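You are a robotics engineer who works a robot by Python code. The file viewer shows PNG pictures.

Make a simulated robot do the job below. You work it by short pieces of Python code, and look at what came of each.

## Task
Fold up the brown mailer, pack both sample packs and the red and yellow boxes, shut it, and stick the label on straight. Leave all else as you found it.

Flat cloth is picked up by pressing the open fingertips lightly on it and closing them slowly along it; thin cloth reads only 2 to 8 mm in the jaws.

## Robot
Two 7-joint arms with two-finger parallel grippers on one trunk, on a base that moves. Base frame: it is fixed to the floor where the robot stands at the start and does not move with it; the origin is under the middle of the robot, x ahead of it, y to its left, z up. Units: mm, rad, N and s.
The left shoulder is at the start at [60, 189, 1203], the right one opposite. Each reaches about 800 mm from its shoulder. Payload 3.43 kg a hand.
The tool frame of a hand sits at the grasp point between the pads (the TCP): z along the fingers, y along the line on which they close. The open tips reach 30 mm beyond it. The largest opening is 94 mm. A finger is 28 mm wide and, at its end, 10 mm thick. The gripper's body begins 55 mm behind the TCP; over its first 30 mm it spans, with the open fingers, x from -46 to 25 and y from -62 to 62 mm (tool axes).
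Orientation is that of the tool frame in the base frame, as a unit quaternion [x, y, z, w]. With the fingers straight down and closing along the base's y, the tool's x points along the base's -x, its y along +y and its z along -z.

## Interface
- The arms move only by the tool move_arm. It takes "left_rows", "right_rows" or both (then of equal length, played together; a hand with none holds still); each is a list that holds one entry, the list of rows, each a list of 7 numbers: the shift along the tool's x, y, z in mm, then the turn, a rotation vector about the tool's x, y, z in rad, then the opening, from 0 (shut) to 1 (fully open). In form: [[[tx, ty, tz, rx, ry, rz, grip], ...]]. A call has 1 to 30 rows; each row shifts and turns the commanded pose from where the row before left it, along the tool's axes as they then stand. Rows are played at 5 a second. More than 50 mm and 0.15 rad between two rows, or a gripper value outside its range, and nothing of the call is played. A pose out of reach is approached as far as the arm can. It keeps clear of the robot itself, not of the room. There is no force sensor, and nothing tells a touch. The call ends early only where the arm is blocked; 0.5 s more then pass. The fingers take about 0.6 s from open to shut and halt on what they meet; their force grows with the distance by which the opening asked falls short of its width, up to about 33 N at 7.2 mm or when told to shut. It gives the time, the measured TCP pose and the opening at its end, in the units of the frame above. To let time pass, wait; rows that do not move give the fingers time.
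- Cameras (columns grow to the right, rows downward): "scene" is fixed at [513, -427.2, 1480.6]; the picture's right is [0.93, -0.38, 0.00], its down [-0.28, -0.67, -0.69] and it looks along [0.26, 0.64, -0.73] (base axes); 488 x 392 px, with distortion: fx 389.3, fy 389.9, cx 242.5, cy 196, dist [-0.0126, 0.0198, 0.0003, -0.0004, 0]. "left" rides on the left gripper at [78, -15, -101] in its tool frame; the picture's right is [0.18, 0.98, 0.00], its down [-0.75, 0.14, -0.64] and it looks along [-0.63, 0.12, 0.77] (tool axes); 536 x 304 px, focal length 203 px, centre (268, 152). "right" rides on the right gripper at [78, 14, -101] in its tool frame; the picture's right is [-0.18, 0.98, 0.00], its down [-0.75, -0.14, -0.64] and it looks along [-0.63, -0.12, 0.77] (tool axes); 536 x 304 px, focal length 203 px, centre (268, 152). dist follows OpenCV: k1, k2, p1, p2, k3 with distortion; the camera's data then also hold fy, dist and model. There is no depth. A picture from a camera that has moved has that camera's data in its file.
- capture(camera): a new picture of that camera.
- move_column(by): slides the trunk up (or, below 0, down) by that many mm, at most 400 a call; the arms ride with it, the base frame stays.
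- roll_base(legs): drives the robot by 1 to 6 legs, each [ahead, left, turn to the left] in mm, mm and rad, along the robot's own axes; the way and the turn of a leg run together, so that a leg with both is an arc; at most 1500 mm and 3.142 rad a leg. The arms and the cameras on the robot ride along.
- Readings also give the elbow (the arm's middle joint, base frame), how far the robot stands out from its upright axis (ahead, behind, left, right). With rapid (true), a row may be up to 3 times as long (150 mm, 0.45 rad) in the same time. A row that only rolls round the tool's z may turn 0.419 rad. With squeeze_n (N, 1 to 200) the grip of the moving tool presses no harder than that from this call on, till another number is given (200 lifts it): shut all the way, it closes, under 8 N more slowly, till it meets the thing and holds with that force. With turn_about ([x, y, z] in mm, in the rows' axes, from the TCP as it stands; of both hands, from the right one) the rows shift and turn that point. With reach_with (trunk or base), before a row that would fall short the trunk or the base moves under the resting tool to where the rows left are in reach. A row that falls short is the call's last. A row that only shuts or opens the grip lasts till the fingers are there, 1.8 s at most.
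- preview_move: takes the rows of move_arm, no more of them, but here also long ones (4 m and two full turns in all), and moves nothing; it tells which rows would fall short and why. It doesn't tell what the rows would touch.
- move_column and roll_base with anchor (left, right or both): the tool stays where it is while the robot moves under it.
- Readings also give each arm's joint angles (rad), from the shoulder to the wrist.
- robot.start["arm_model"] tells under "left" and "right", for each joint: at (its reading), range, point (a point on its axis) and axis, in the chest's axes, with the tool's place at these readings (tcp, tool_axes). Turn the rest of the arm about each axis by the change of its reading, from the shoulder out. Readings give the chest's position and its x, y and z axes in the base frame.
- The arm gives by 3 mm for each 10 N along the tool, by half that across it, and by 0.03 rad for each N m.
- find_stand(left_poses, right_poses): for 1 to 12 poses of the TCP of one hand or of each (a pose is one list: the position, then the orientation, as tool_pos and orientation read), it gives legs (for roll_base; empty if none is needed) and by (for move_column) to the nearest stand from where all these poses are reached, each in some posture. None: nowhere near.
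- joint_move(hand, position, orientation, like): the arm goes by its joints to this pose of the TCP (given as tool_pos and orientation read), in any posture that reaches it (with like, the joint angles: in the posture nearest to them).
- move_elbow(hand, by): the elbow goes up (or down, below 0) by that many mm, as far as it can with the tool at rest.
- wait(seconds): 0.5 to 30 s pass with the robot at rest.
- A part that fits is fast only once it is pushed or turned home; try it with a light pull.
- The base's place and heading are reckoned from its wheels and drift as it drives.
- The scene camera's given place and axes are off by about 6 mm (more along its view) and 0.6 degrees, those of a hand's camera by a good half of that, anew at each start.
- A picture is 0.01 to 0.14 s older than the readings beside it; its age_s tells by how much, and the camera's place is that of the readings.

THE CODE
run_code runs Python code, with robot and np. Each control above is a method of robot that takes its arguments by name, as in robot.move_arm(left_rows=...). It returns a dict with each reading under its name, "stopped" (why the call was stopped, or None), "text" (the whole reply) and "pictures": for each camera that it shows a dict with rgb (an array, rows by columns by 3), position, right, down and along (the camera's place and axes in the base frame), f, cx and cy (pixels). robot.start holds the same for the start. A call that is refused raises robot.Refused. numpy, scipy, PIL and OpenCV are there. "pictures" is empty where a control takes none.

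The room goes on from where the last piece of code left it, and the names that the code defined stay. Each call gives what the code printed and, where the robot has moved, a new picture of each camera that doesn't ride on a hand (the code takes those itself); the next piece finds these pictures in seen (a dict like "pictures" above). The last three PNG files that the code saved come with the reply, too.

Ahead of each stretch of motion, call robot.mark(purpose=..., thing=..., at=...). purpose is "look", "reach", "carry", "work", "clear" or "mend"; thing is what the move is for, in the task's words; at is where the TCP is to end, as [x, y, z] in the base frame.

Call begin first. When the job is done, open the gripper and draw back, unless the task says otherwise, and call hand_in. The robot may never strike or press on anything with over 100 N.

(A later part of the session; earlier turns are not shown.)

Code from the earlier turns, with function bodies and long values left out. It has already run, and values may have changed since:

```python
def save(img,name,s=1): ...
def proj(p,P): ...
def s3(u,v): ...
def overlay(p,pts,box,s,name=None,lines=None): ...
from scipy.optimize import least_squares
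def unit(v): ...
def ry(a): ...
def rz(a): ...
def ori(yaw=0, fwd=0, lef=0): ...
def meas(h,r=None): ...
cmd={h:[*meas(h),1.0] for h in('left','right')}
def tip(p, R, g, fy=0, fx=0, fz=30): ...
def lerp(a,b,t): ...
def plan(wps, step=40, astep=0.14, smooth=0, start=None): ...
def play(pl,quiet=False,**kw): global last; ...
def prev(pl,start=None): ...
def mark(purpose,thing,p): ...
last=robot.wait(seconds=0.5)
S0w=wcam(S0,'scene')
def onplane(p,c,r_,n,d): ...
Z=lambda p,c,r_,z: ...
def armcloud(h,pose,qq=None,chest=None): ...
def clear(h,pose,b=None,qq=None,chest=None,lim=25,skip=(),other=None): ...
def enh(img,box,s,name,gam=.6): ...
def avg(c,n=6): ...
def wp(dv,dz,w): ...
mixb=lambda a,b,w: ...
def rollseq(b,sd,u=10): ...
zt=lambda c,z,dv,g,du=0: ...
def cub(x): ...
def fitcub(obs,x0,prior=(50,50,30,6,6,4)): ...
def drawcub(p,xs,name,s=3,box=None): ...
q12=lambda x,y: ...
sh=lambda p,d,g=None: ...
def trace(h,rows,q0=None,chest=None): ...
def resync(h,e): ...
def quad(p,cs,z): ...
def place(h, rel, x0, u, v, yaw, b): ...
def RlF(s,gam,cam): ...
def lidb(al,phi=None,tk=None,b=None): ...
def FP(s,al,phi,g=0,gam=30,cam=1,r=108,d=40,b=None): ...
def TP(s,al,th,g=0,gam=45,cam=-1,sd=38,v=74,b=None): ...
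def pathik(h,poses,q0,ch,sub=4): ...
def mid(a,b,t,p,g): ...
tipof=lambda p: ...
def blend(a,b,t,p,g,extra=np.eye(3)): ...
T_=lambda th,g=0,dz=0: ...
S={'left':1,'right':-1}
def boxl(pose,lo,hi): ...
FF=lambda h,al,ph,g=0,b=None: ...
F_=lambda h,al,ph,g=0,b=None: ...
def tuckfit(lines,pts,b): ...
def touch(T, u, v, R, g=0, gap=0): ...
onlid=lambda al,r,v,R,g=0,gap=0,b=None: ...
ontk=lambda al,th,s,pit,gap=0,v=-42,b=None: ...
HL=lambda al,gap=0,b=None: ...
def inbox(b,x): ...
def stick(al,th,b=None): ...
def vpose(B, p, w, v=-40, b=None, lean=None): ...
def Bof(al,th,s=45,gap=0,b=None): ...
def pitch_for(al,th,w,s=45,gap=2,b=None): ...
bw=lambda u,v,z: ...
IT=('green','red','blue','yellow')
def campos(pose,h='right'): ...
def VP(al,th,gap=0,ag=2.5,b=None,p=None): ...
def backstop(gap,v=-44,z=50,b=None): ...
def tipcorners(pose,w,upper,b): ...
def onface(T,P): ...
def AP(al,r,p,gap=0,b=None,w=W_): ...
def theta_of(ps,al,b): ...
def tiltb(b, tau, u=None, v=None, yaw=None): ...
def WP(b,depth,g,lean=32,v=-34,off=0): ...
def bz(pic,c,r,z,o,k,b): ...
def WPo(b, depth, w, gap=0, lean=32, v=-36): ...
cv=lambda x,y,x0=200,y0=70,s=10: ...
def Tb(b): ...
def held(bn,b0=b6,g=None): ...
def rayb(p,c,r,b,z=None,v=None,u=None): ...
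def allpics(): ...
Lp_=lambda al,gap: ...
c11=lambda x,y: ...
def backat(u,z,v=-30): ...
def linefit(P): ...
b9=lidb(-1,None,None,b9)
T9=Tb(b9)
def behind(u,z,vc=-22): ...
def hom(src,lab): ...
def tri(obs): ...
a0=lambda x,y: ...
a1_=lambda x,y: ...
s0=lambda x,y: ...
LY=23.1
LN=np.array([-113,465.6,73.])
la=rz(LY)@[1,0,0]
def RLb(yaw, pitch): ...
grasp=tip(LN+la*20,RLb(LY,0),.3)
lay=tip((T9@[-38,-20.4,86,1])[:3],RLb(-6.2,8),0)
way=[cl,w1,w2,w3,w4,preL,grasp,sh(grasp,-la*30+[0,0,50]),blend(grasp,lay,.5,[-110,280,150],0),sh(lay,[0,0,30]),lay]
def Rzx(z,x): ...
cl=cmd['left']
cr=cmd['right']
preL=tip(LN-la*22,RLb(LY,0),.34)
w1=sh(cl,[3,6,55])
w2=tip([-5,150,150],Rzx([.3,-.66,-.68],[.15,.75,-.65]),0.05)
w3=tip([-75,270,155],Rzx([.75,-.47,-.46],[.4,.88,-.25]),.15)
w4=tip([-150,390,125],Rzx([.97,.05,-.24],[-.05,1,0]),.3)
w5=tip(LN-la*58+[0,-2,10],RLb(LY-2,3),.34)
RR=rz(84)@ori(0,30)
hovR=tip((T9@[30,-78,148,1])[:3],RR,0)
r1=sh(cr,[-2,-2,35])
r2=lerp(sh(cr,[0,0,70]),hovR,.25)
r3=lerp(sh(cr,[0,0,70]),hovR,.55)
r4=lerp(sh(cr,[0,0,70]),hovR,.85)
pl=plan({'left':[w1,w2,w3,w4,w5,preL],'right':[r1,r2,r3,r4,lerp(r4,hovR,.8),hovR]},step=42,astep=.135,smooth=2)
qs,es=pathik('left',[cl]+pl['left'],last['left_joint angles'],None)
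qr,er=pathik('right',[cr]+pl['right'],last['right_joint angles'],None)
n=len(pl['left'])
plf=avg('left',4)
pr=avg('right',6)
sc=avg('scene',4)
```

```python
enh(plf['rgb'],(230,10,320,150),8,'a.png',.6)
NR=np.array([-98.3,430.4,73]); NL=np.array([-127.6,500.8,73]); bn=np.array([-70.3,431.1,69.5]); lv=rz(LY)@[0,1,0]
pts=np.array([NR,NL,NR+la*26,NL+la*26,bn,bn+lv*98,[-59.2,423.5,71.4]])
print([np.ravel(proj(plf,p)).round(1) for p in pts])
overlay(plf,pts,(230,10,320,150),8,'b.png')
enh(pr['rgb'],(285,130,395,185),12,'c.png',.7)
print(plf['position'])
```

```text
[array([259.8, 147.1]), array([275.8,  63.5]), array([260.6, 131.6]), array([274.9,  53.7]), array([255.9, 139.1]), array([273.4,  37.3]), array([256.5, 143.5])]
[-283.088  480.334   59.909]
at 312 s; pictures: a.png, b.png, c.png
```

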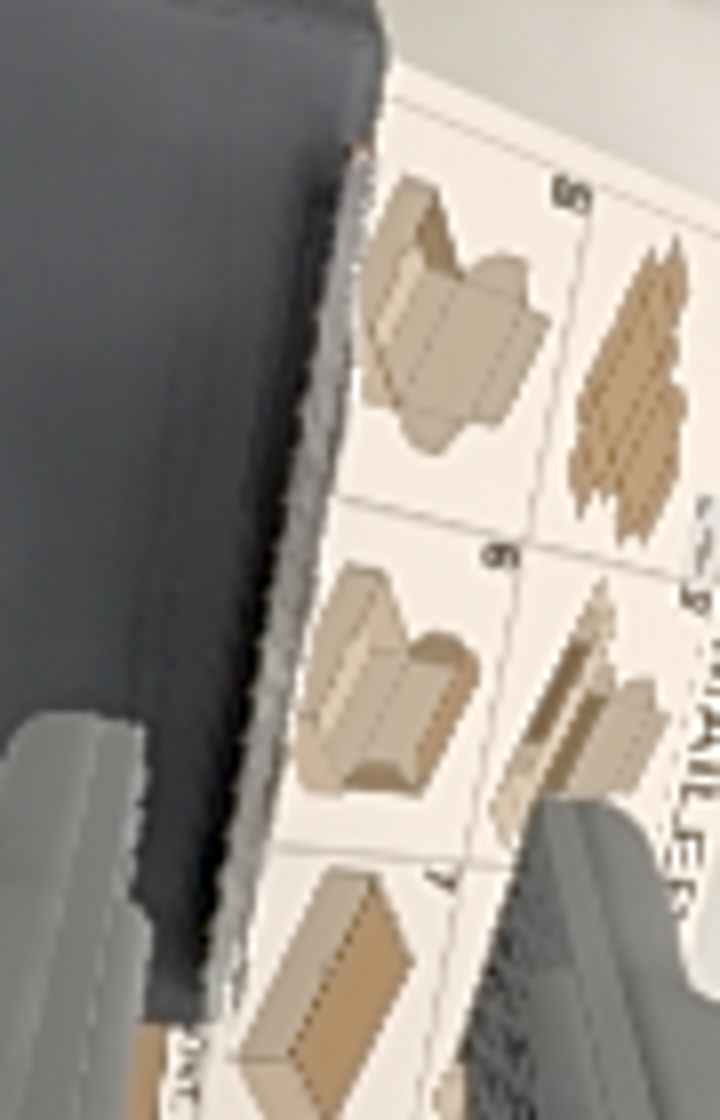

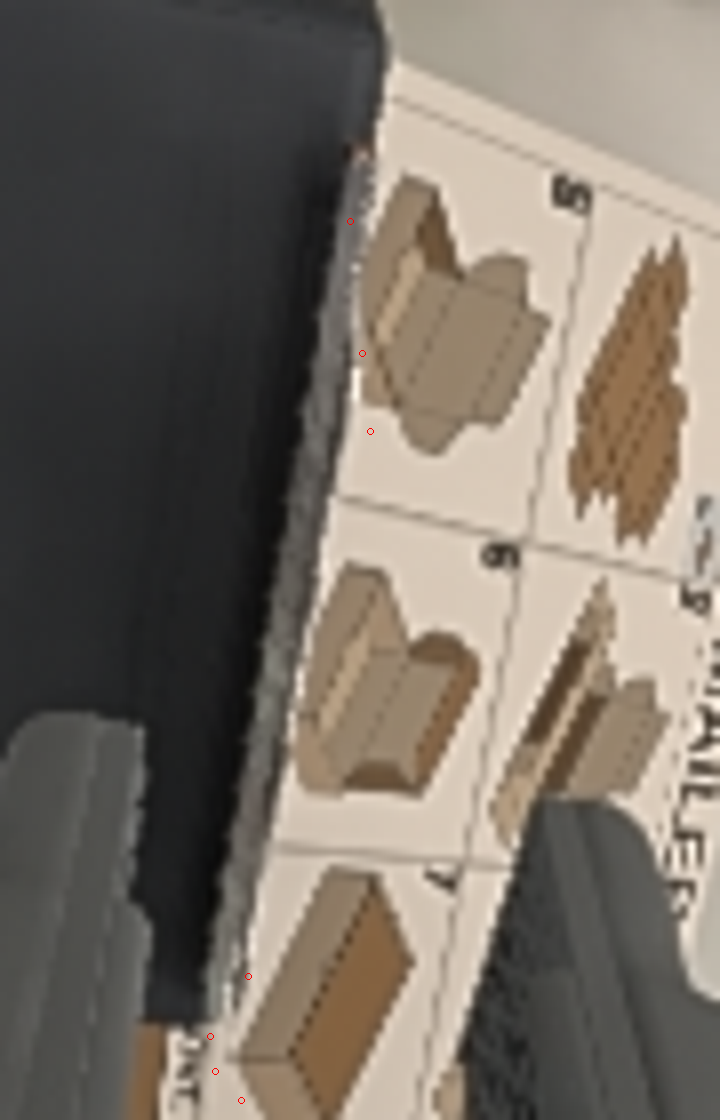

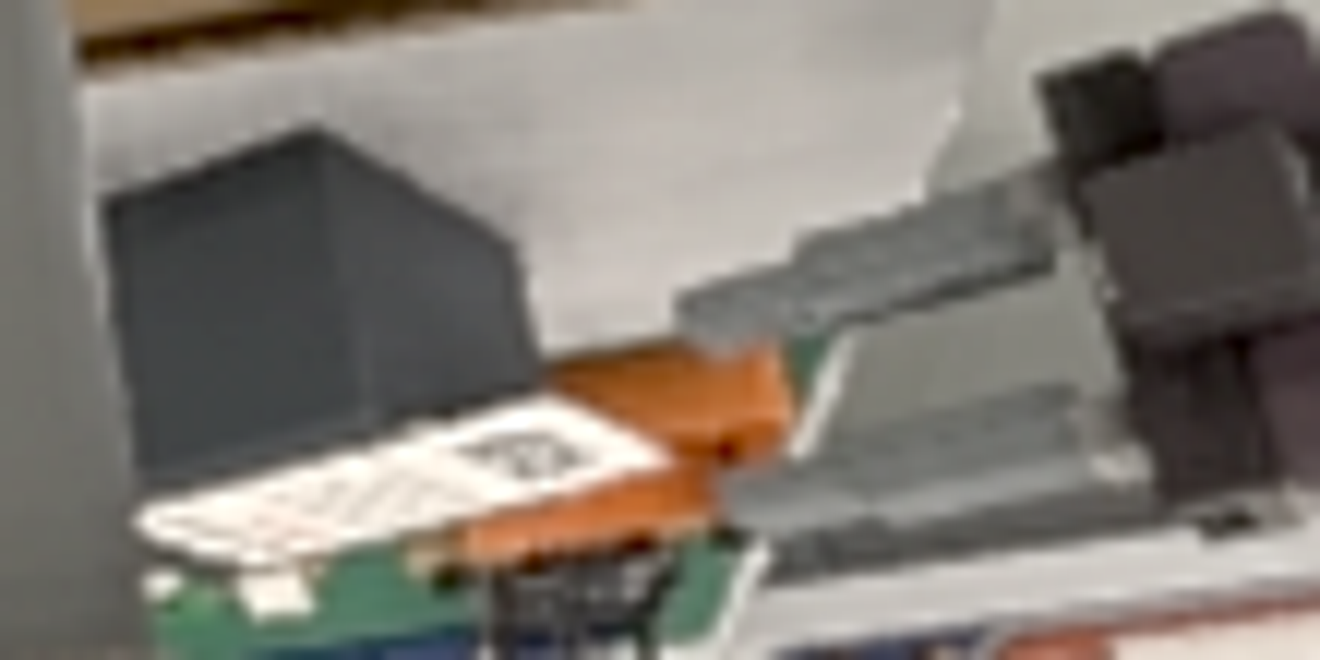

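```python
Pm,Rm=meas('left'); w=last['left_width']
for y,(cx,cy) in ((-w/2,(145,722)),(w/2,(537,800))):
    p=Pm+Rm@[14,y,30]; print(np.ravel(proj(plf,p)).round(1),np.round(s3(*cv(cx,cy,230,10,8)),1), 'z model',p[2].round(1),'z seen',onplane(plf,*cv(cx,cy,230,10,8),la,p@la)[2].round(1))
for c in [(353,400),(335,500),(290,740),(250,920)]:
    X=onplane(plf,*cv(*c,230,10,8),la,LN@la); print(X.round(1),((X-LN)@lv).round(1))
print('tips to edge',(LN-(Pm+Rm[:,2]*30))@la,(LN-(Pm+Rm[:,2]*30))@lv)
```

```text
[251.9 103. ] [247.8  99.9] z model 60.0 z seen 57.0
[297.  110.4] [296.8 109.7] z model 91.9 z seen 91.6
[-128.9  502.8   71. ] 40.5
[-125.5  494.8   71.1] 31.8
[-116.1  472.8   71. ] 7.9
[-107.6  453.    70.3] -13.7
tips to edge 22.24389996283214 -2.227501981649845
at 312 s; pictures: none, as the robot has not moved
```

```python
EL=meas('left')[0]-cmd['left'][0]; print(EL)
g1=sh(tip(LN-la*6,RLb(LY,0),.26),-EL); g2=sh(tip(LN+la*10,RLb(LY,0),.18),-EL); g3=sh(tip(LN+la*20,RLb(LY,0),.14),-EL)
pl={'left':[g1,g2,g3,[g3[0],g3[1],.14]]}; r=prev(pl); assert 'every row' in r['text']
mark('reach','label',g3[0]); play({'left':[g1,g2,g3]})
Pm,Rm=meas('left'); t=Pm+Rm[:,2]*30; print('depth',((t-LN)@la).round(1),'lat',((t-LN)@lv).round(1),'z',t[2].round(1))
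if abs(t[2]-73)<2 and 16<(t-LN)@la<24:
    play({'left':[[g3[0],g3[1],0]]})
plf=avg('left',4); pr=avg('right',4)
save(plf['rgb'],'left.png',3); enh(pr['rgb'],(285,130,395,185),12,'c.png',.7); enh(plf['rgb'],(230,10,320,190),6,'a.png',.6)
```

```text
[-1.063  1.871  0.   ]
4 rows: every row is in reach
left tcp [-124.2  460.6   72.2] err [-3.   0.8 -0.8] rot [ 0.2 -0.1 -0. ] w 12.7 q [ 0.53  1.04  1.31  0.93 -0.13 -1.7  -1.59]
right tcp [-33.8   2.4 175.8] err [-3.3 -2.6  1.8] rot [-0.2  0.2 -0. ] w 0.0 q [-0.03  0.95  0.01  1.57 -2.31 -0.73  1.03]
depth 17.8 lat -0.2 z 72.3
left tcp [-124.3  460.5   72.6] err [-3.2  0.7 -0.4] rot [ 0.1 -0.1  0. ] w 0.2 q [ 0.53  1.04  1.31  0.93 -0.12 -1.7  -1.59]
right tcp [-33.9   2.3 175.8] err [-3.5 -2.7  1.8] rot [-0.2  0.2 -0. ] w 0.0 q [-0.03  0.95  0.01  1.57 -2.31 -0.73  1.03]
at 314 s; pictures: scene, left.png, c.png, a.png
```

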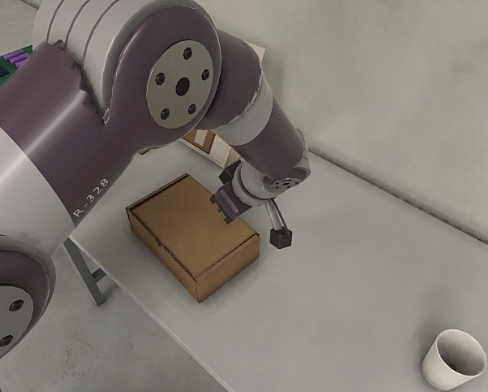

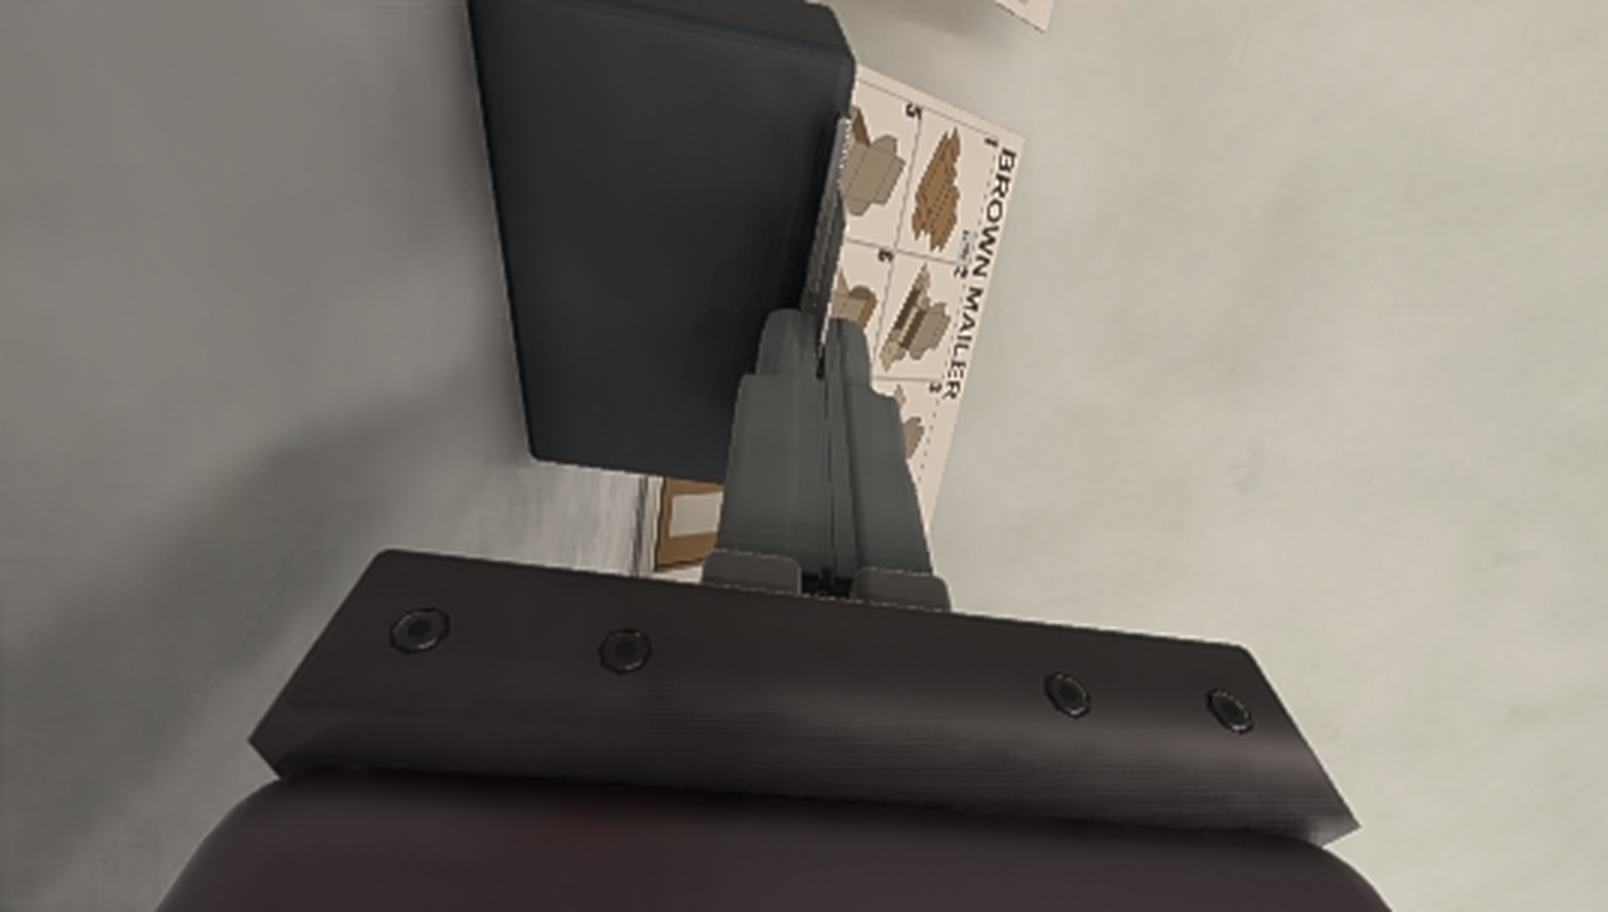

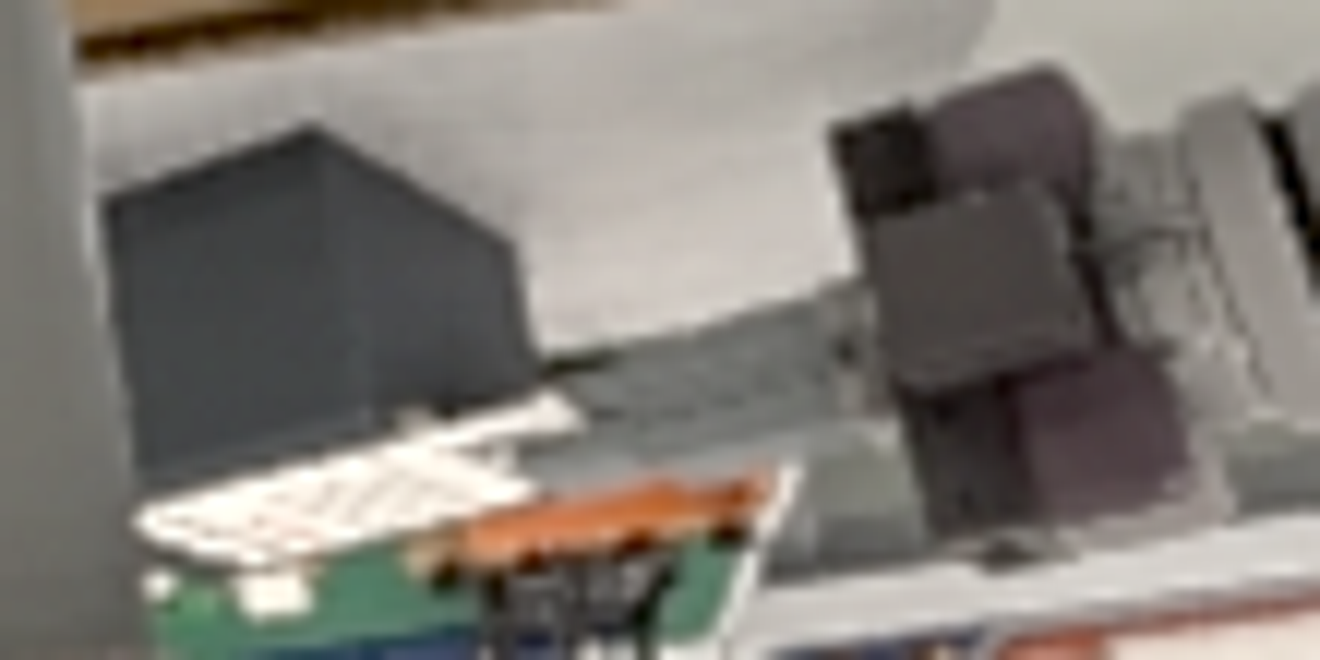

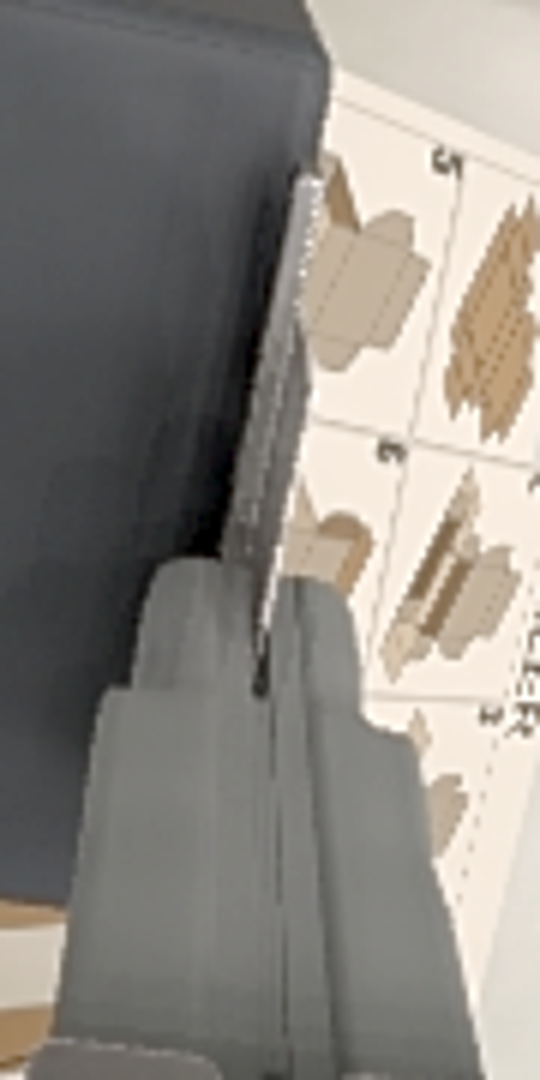

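```python
G0=meas('left'); cl=cmd['left']
rows=[sh(cl,-la*4+[0,0,1.5]),sh(cl,-la*10+[0,0,5]),sh(cl,-la*18+[0,0,13]),sh(cl,-la*26+[0,0,26])]
mark('carry','label',rows[-1][0]); play({'left':rows})
plf=avg('left',4); pr=avg('right',4)
save(plf['rgb'],'left.png',3); enh(pr['rgb'],(285,130,395,195),12,'c.png',.7)
```

```text
left tcp [-148.6  449.8   97.6] err [-3.6  0.2 -1.4] rot [ 0.1  0.1 -0. ] w 0.2 q [ 0.54  0.89  1.4   1.06 -0.14 -1.78 -1.6 ]
right tcp [-33.7   2.3 175.7] err [-3.2 -2.7  1.7] rot [-0.2  0.3  0.1] w 0.0 q [-0.03  0.95  0.01  1.57 -2.31 -0.73  1.03]
at 315 s; pictures: scene, left.png, c.png
```

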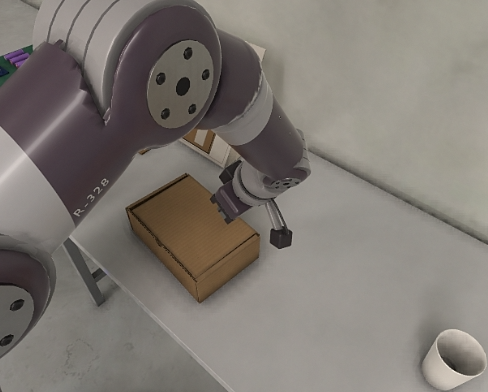

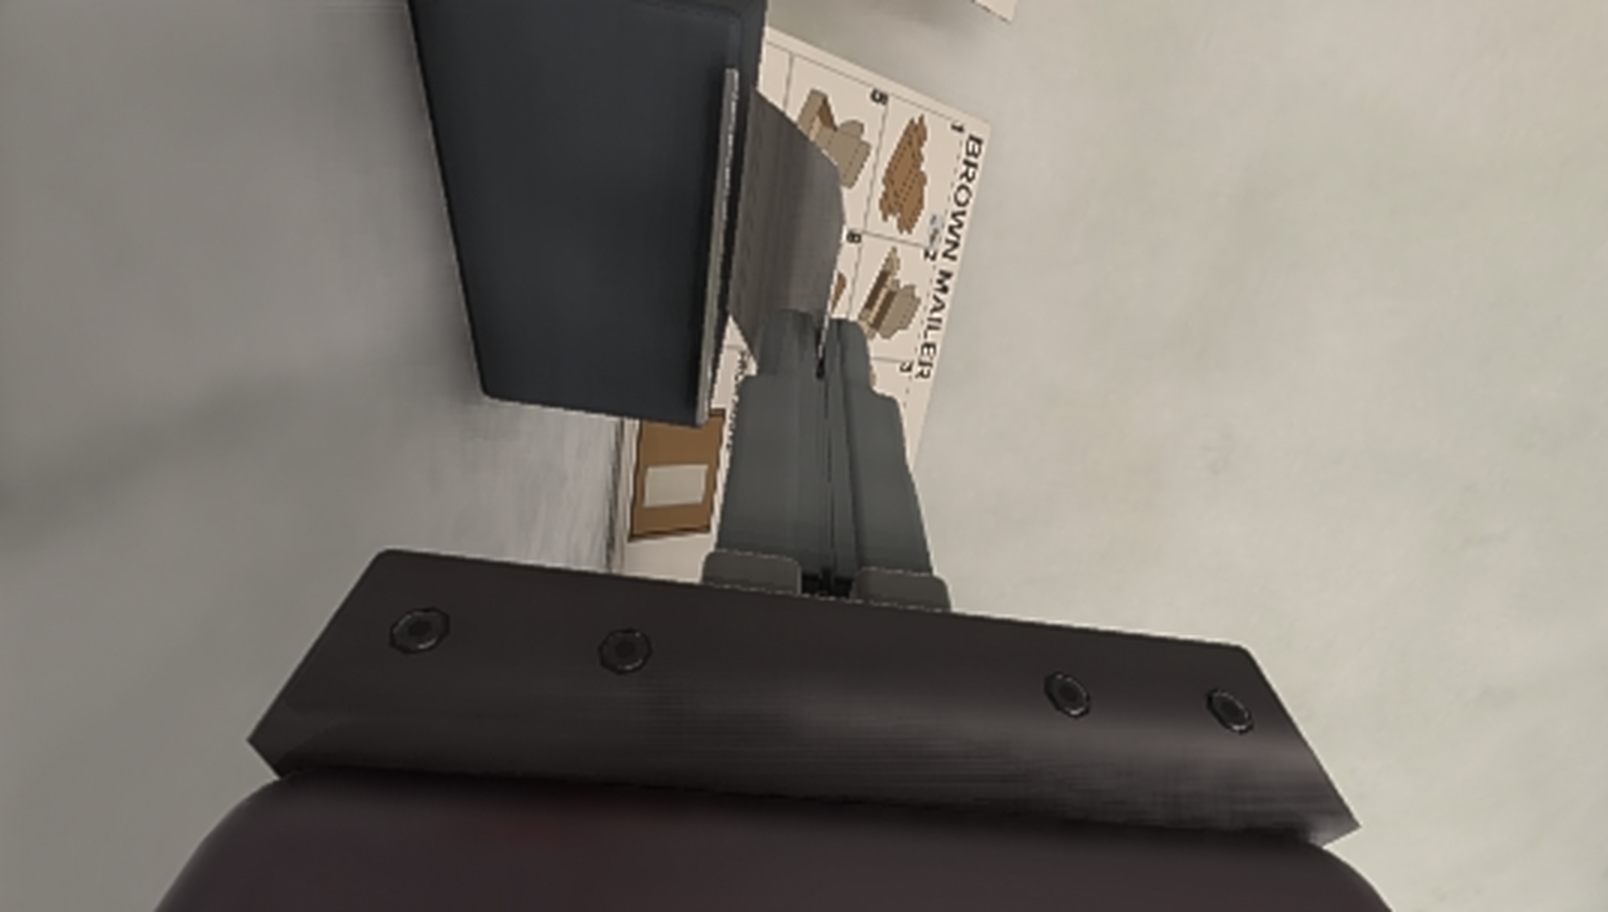

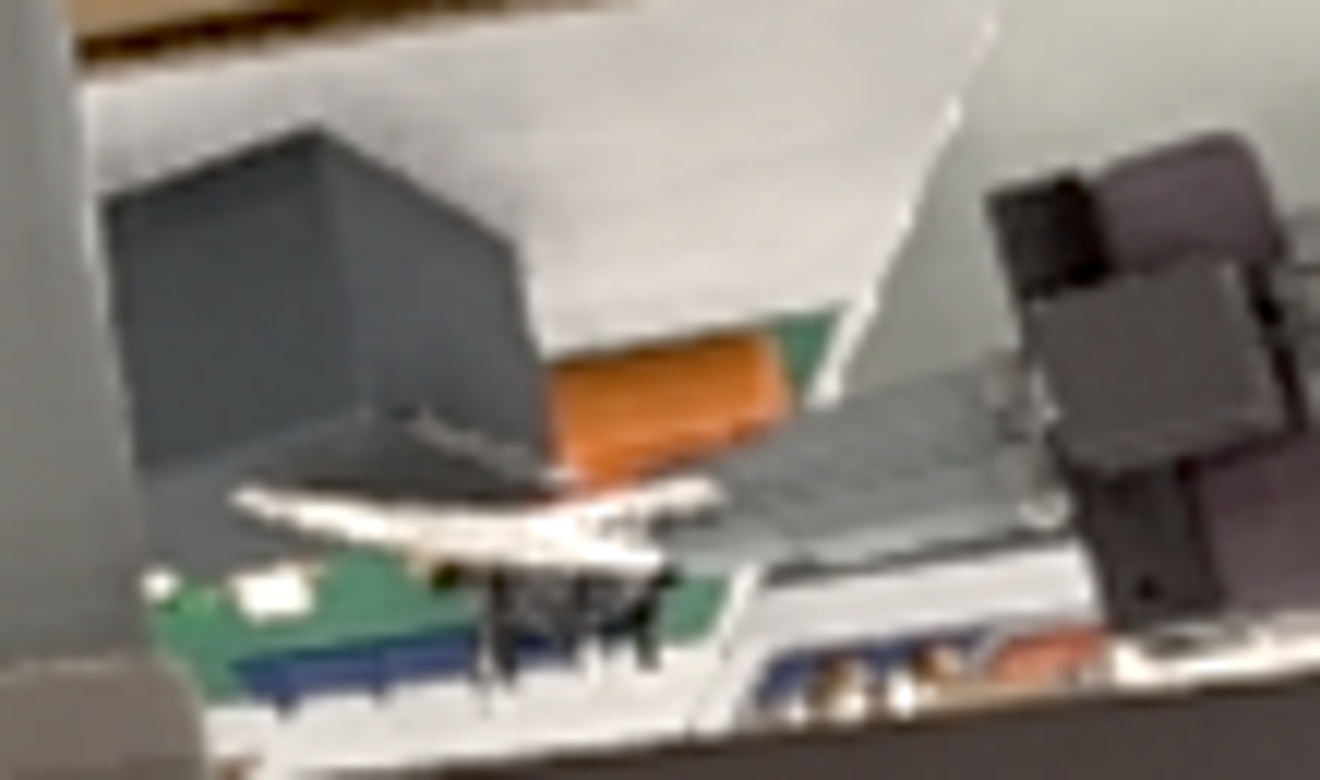

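```python
cl=cmd['left']; t0=tipof(cl)
c1=tip(t0-la*12+[0,-6,42],RLb(LY,0),0); c2=tip([-130,390,158],RLb(16,0),0); c3=tip([-118,270,160],RLb(4,0),0); c4=tip([-98,165,156],RLb(-5,0),0)
pl=plan({'left':[c1,c2,c3,c4]},step=32,smooth=2); r=prev(pl); assert 'every row' in r['text']
mark('carry','label',c4[0]); play(pl)
plf=avg('left',4); pr=avg('right',4); sc=avg('scene',4)
save(plf['rgb'],'left.png',3); save(pr['rgb'],'right.png',3); enh(sc['rgb'],(90,130,290,310),6,'s.png',.8)
```

```text
10 rows: every row is in reach
left tcp [-131.   165.6  154.1] err [-3.1 -2.  -1.9] rot [ 0.1 -0.2  0. ] w 0.2 q [-0.44  0.61  1.46  1.29  0.36 -1.78 -1.5 ]
right tcp [-34.2   1.2 174.7] err [-3.8 -3.8  0.7] rot [-0.2  0.3  0. ] w 0.0 q [-0.03  0.95  0.01  1.57 -2.31 -0.73  1.03]
at 318 s; pictures: scene, left.png, right.png, s.png
```

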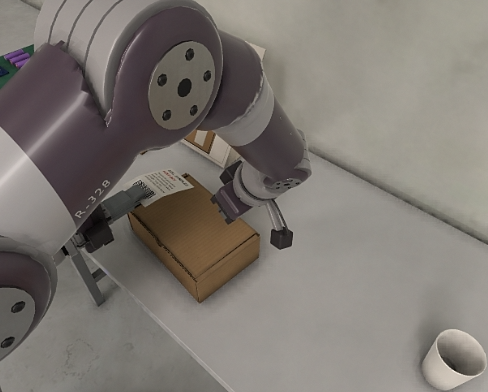

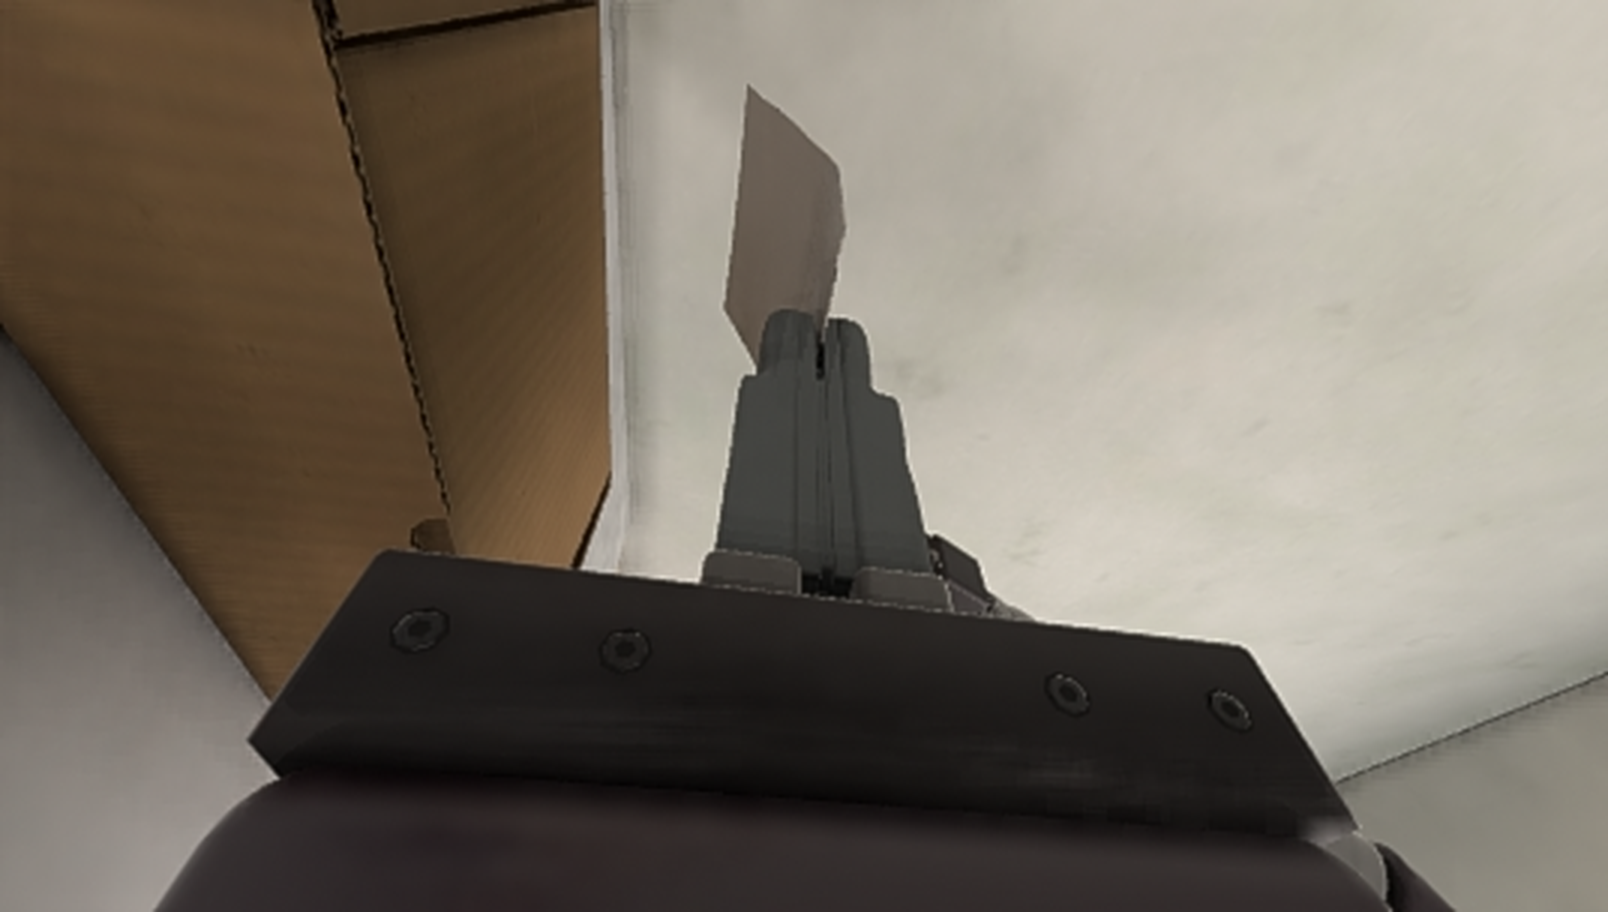

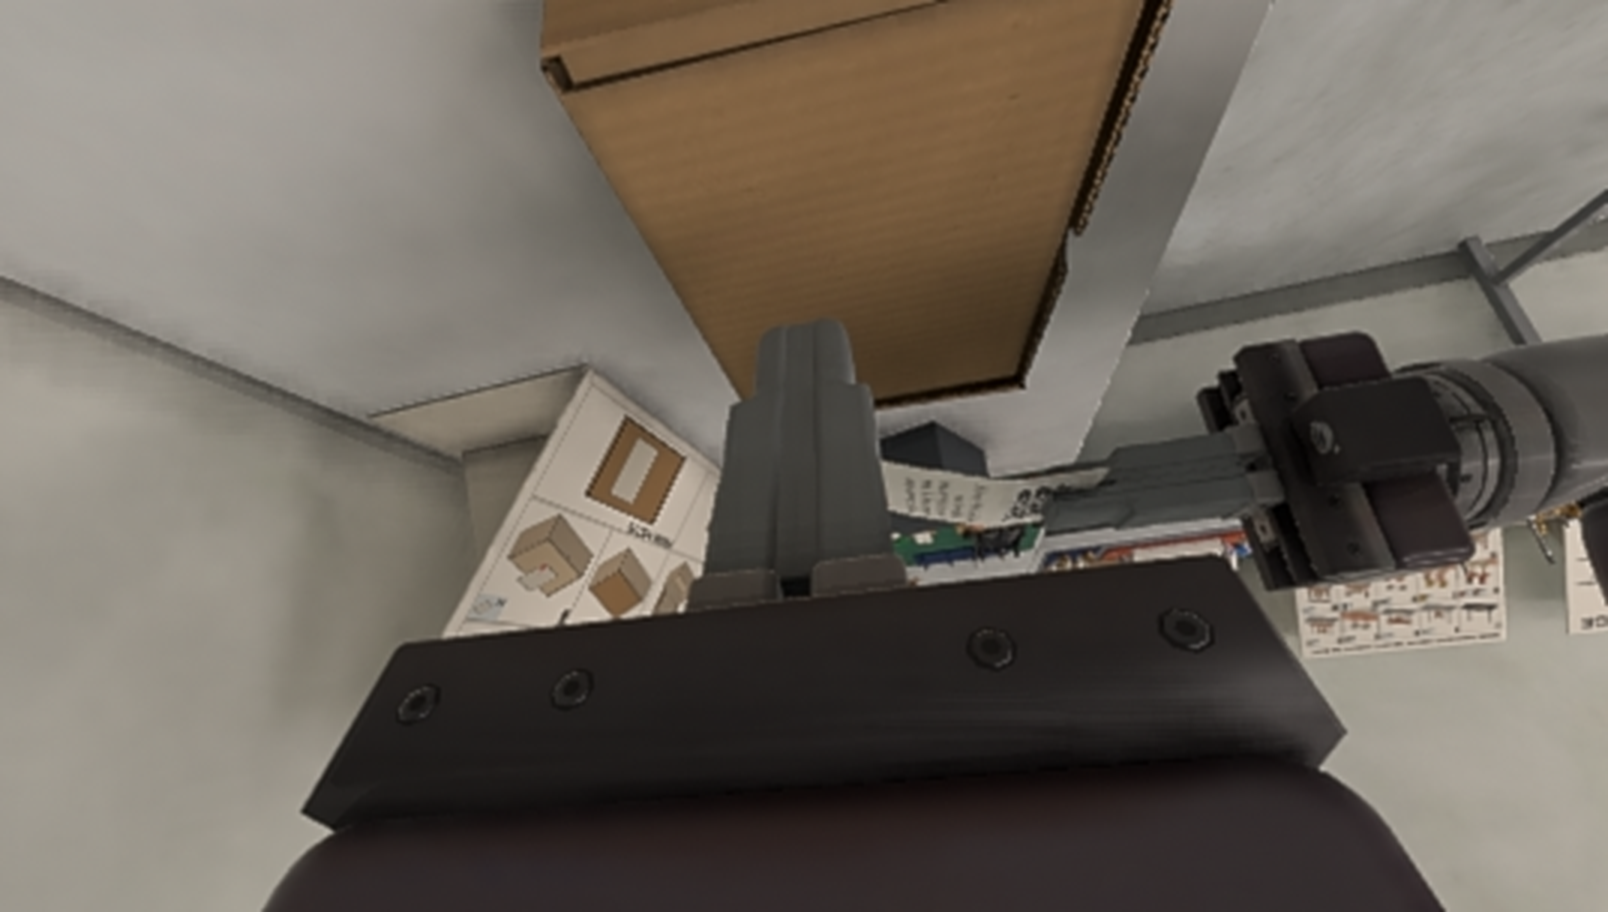

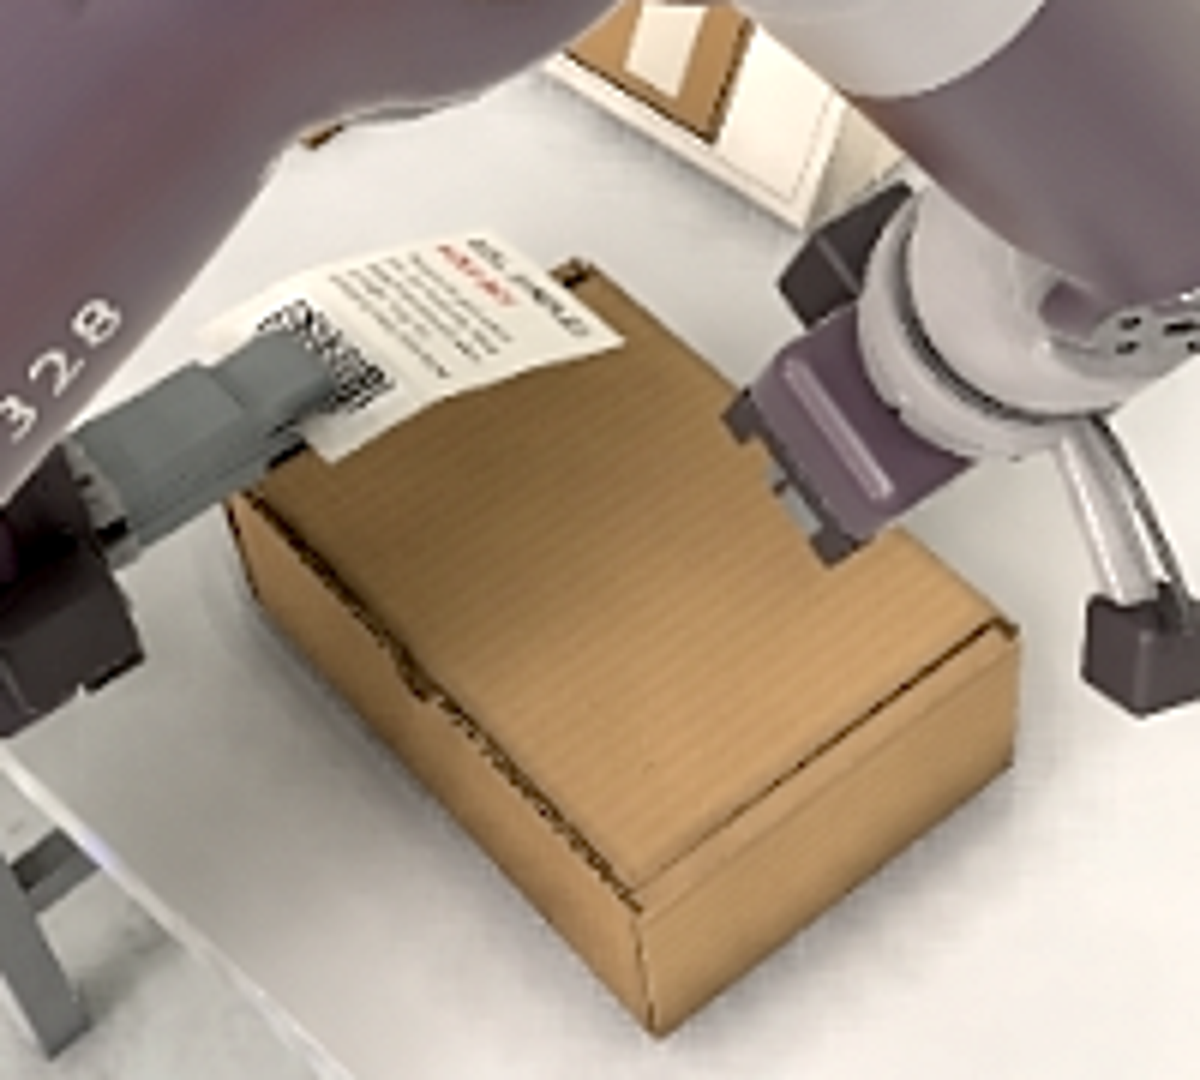

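```python
plf=avg('left',6); sc=avg('scene',10); pr=avg('right',8)
enh(plf['rgb'],(225,20,305,130),10,'a.png',.9)
enh(sc['rgb'],(115,160,205,215),15,'b.png',.9)
enh(pr['rgb'],(170,0,400,145),7,'c.png',.8)
```

```text
at 318 s; pictures: a.png, b.png, c.png
```

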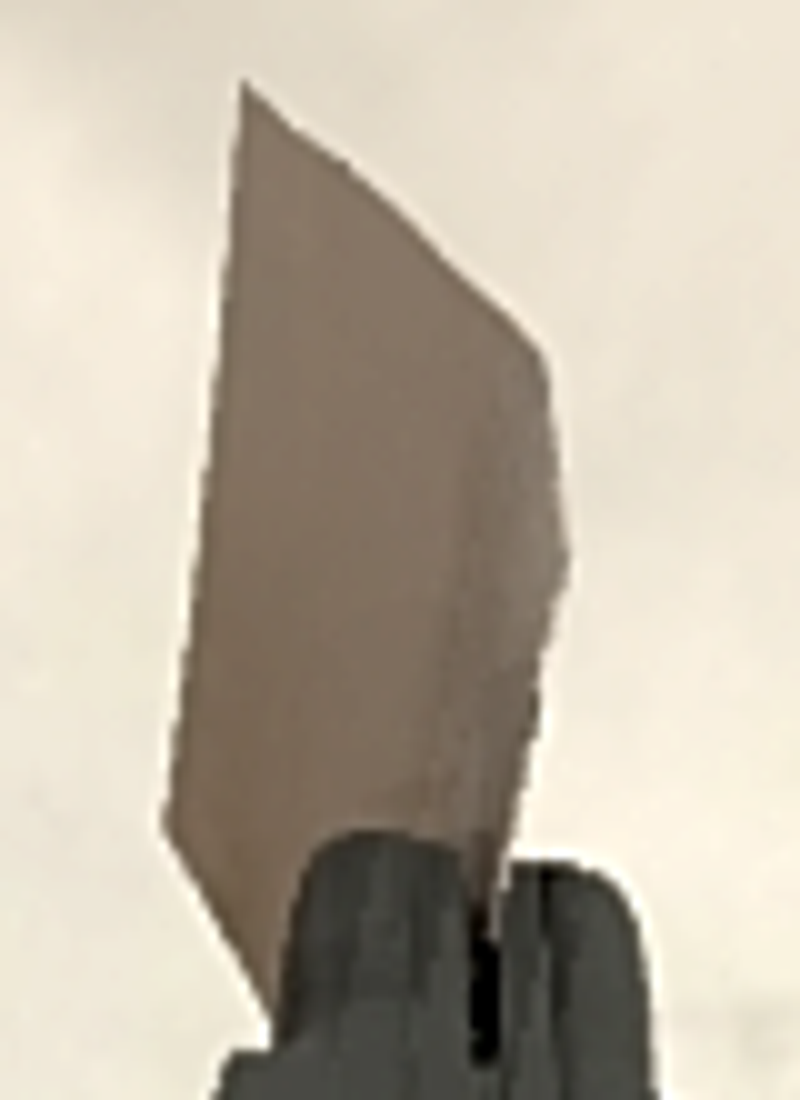

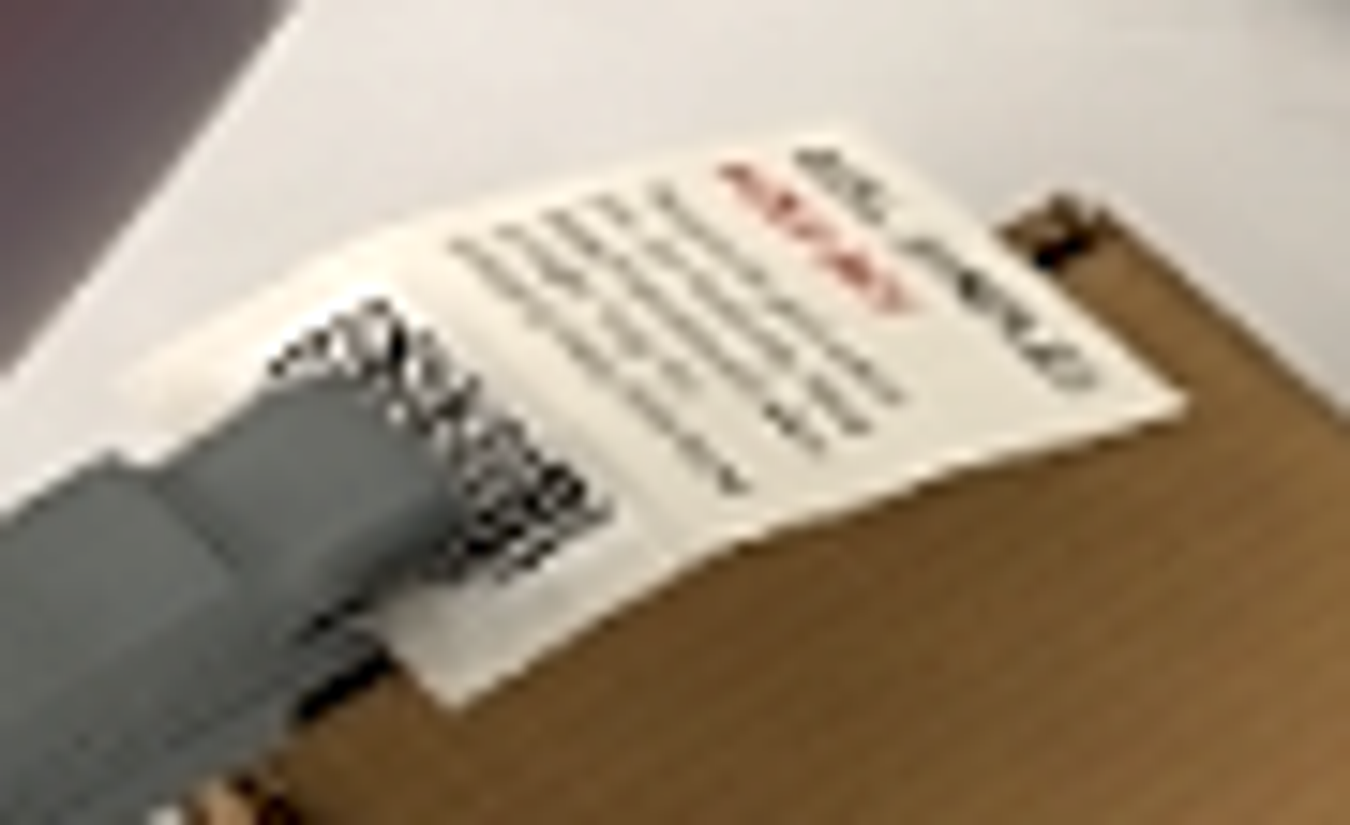

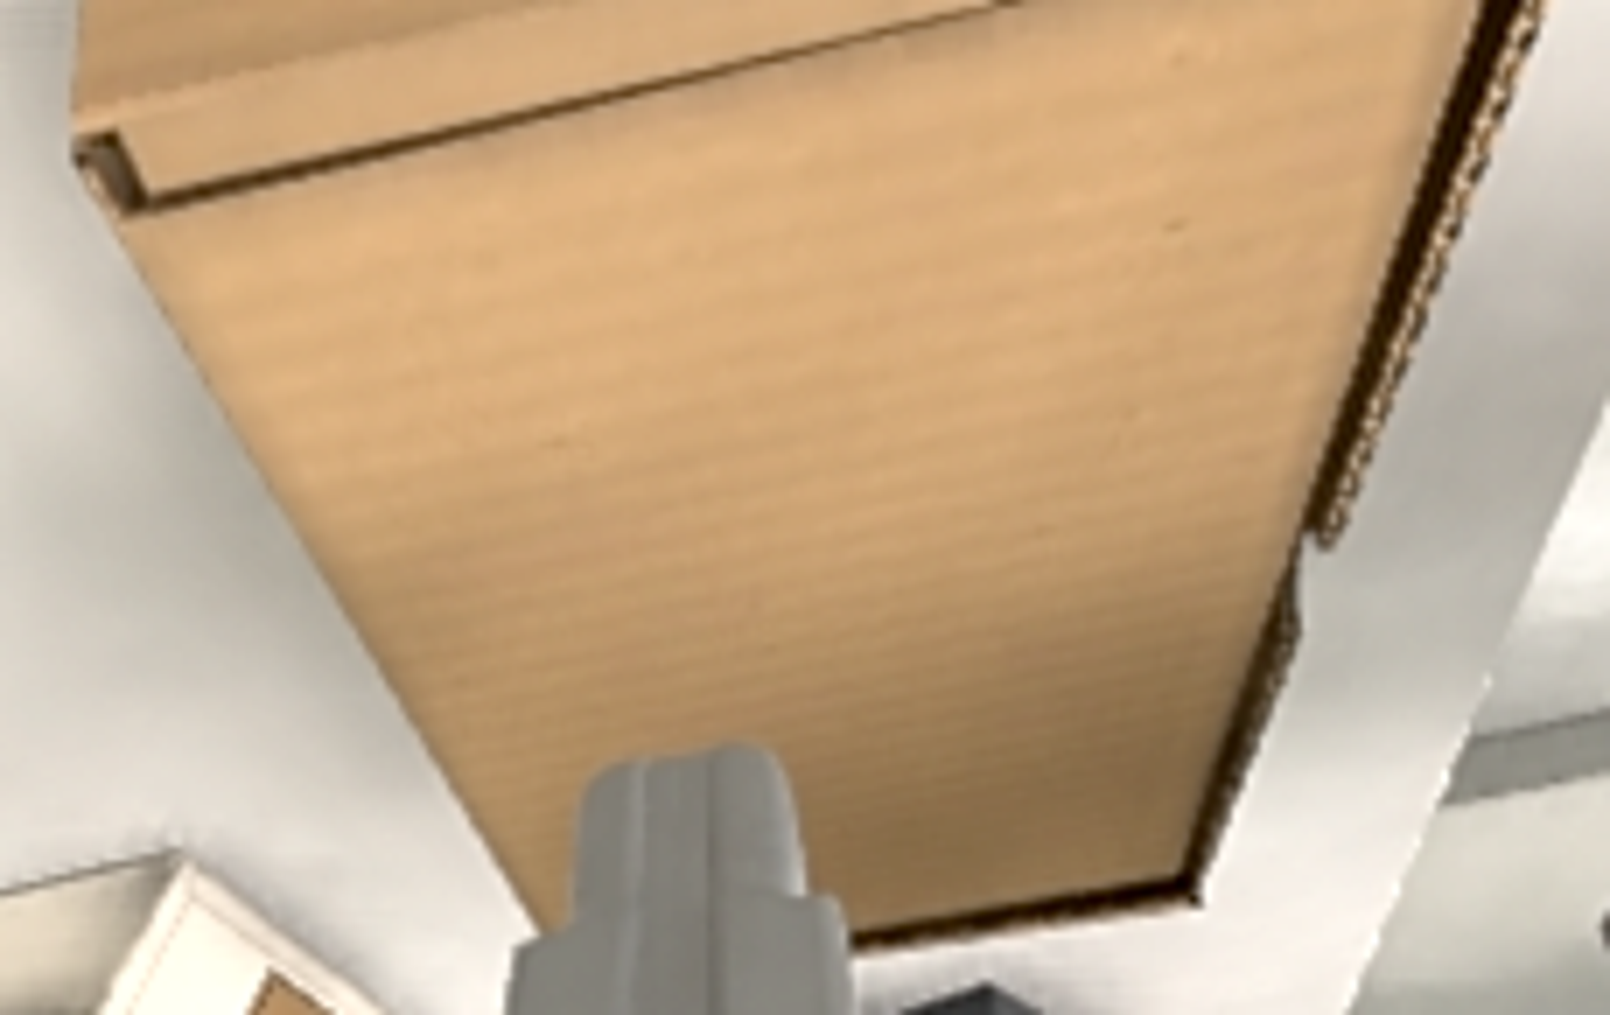

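```python
LL,LW=116.,76.3
def labpts(pose,d,x0,psi,t1,t2,t0=0):
    # returns dict of label corner points; tool y is up, z forward, x left
    s=LL/3; prof=[np.array([0.,0])]
    for a in np.radians(np.cumsum([t0,t1,t2])): prof.append(prof[-1]+s*np.array([np.cos(a),-np.sin(a)]))
    c,sn=np.cos(np.radians(psi)),np.sin(np.radians(psi)); o={}
    for nm,(f,h) in zip(('N','J1','J2','F'),prof):
        for sd,x in(('L',LW/2),('R',-LW/2),('C',0)):
            o[nm+sd]=pose[0]+pose[1]@np.array([x0+x*c+f*sn,h,30-d+f*c-x*sn])
    return o
PLm=meas('left')
oL={'FL':(245,78),'FR':(163,820),'J1L':(546,358),'NL':(571,560)}; oS={'FL':(830,118),'FR':(1192,403),'J2R':(945,473),'J1R':(705,555),'NR':(452,710),'NL':(112,385),'J1L':(395,225)}
def f(x):
    o=labpts(PLm,*x[:5]); r=[]
    for k,c in oL.items(): r+=list(np.ravel(proj(plf,o[k]))+x[5:7]-s3(*cv(*c,225,20,10)))
    for k,c in oS.items(): r+=list((np.ravel(proj(sc,o[k]))+x[7:9]-s3(*cv(*c,115,160,15)))*(1 if k in('FL','FR','NR') else .5))
    return np.r_[r,(x[5:7]-[-2,-1.5])/1.0,x[7:9]/3]
s_=least_squares(f,[18,0,0,15,5,-2,-1.5,0,0]); print(s_.x.round(1),s_.fun.round(1)); LP=s_.x[:5]; dS=s_.x[7:9]
o=labpts(PLm,*LP); print({k:v.round(1) for k,v in o.items() if k[-1]=='C'})
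c7=lambda x,y:cv(x,y,170,0,7)
A=[Z(pr,*c7(*c),74) for c in [(112,222),(545,935)]]; print('back',np.round(A,1),linefit(A))
A=[Z(pr,*c7(*c),72) for c in [(1545,5),(1203,900)]]; print('rim out',np.round(A,1),linefit(A))
A=[Z(pr,*c7(*c),71.5) for c in [(1478,5),(1183,875)]]; print('ridge',np.round(A,1),linefit(A))
A=[Z(pr,*c7(*c),74.5) for c in [(1000,0),(145,200)]]; print('R spine in',np.round(A,1),np.degrees(np.arctan2(*(A[1]-A[0])[[1,0]])))
A=[Z(pr,*c7(*c),74.5) for c in [(1200,903),(850,953)]]; print('L top out',np.round(A,1),np.degrees(np.arctan2(*(A[1]-A[0])[[1,0]])))
print('notch',[Z(pr,*c7(*c),72).round(1) for c in [(1325,548),(1295,632)]])
enh(sc['rgb'],(115,165,275,310),8,'s.png',.8)
```

```text
[18.6  5.5  0.3 21.7 -5.1 -0.9 -1.3  0.9  1.6] [-0.4  0.1  0.1 -0.1 -0.7 -0.5 -0.1  0.3  0.8 -0.4  0.  -0.3  0.4  0.3  0.2 -0.2 -0.4  0.3 -0.4 -0.  -1.2  0.4  1.1  0.2  0.3  0.5]
{'NC': array([-119.1,  170. ,  154.2]), 'J1C': array([-80.6, 166.9, 154.3]), 'J2C': array([-44.7, 164. , 140.1]), 'FC': array([ -7.8, 161. , 129.2])}
back [[ 19.1 -18.5  74. ]
 [ 37.3 166.   74. ]] -5.62930718787404
rim out [[-135.    10.2   72. ]
 [-113.5  221.5   72. ]] -5.806514192059247
ridge [[-128.     8.2   71.5]
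 [-108.1  206.3   71.5]] -5.756896943990682
R spine in [[-78.1 -10.9  74.5]
 [ 13.9 -19.9  74.5]] -5.594865172557476
L top out [[-112.   217.3   74.5]
 [ -27.8  206.9   74.5]] -7.0536749358458115
notch [array([-124.3,   94.4,   72. ]), array([-122.3,  116.1,   72. ])]
at 318 s; pictures: s.png
```

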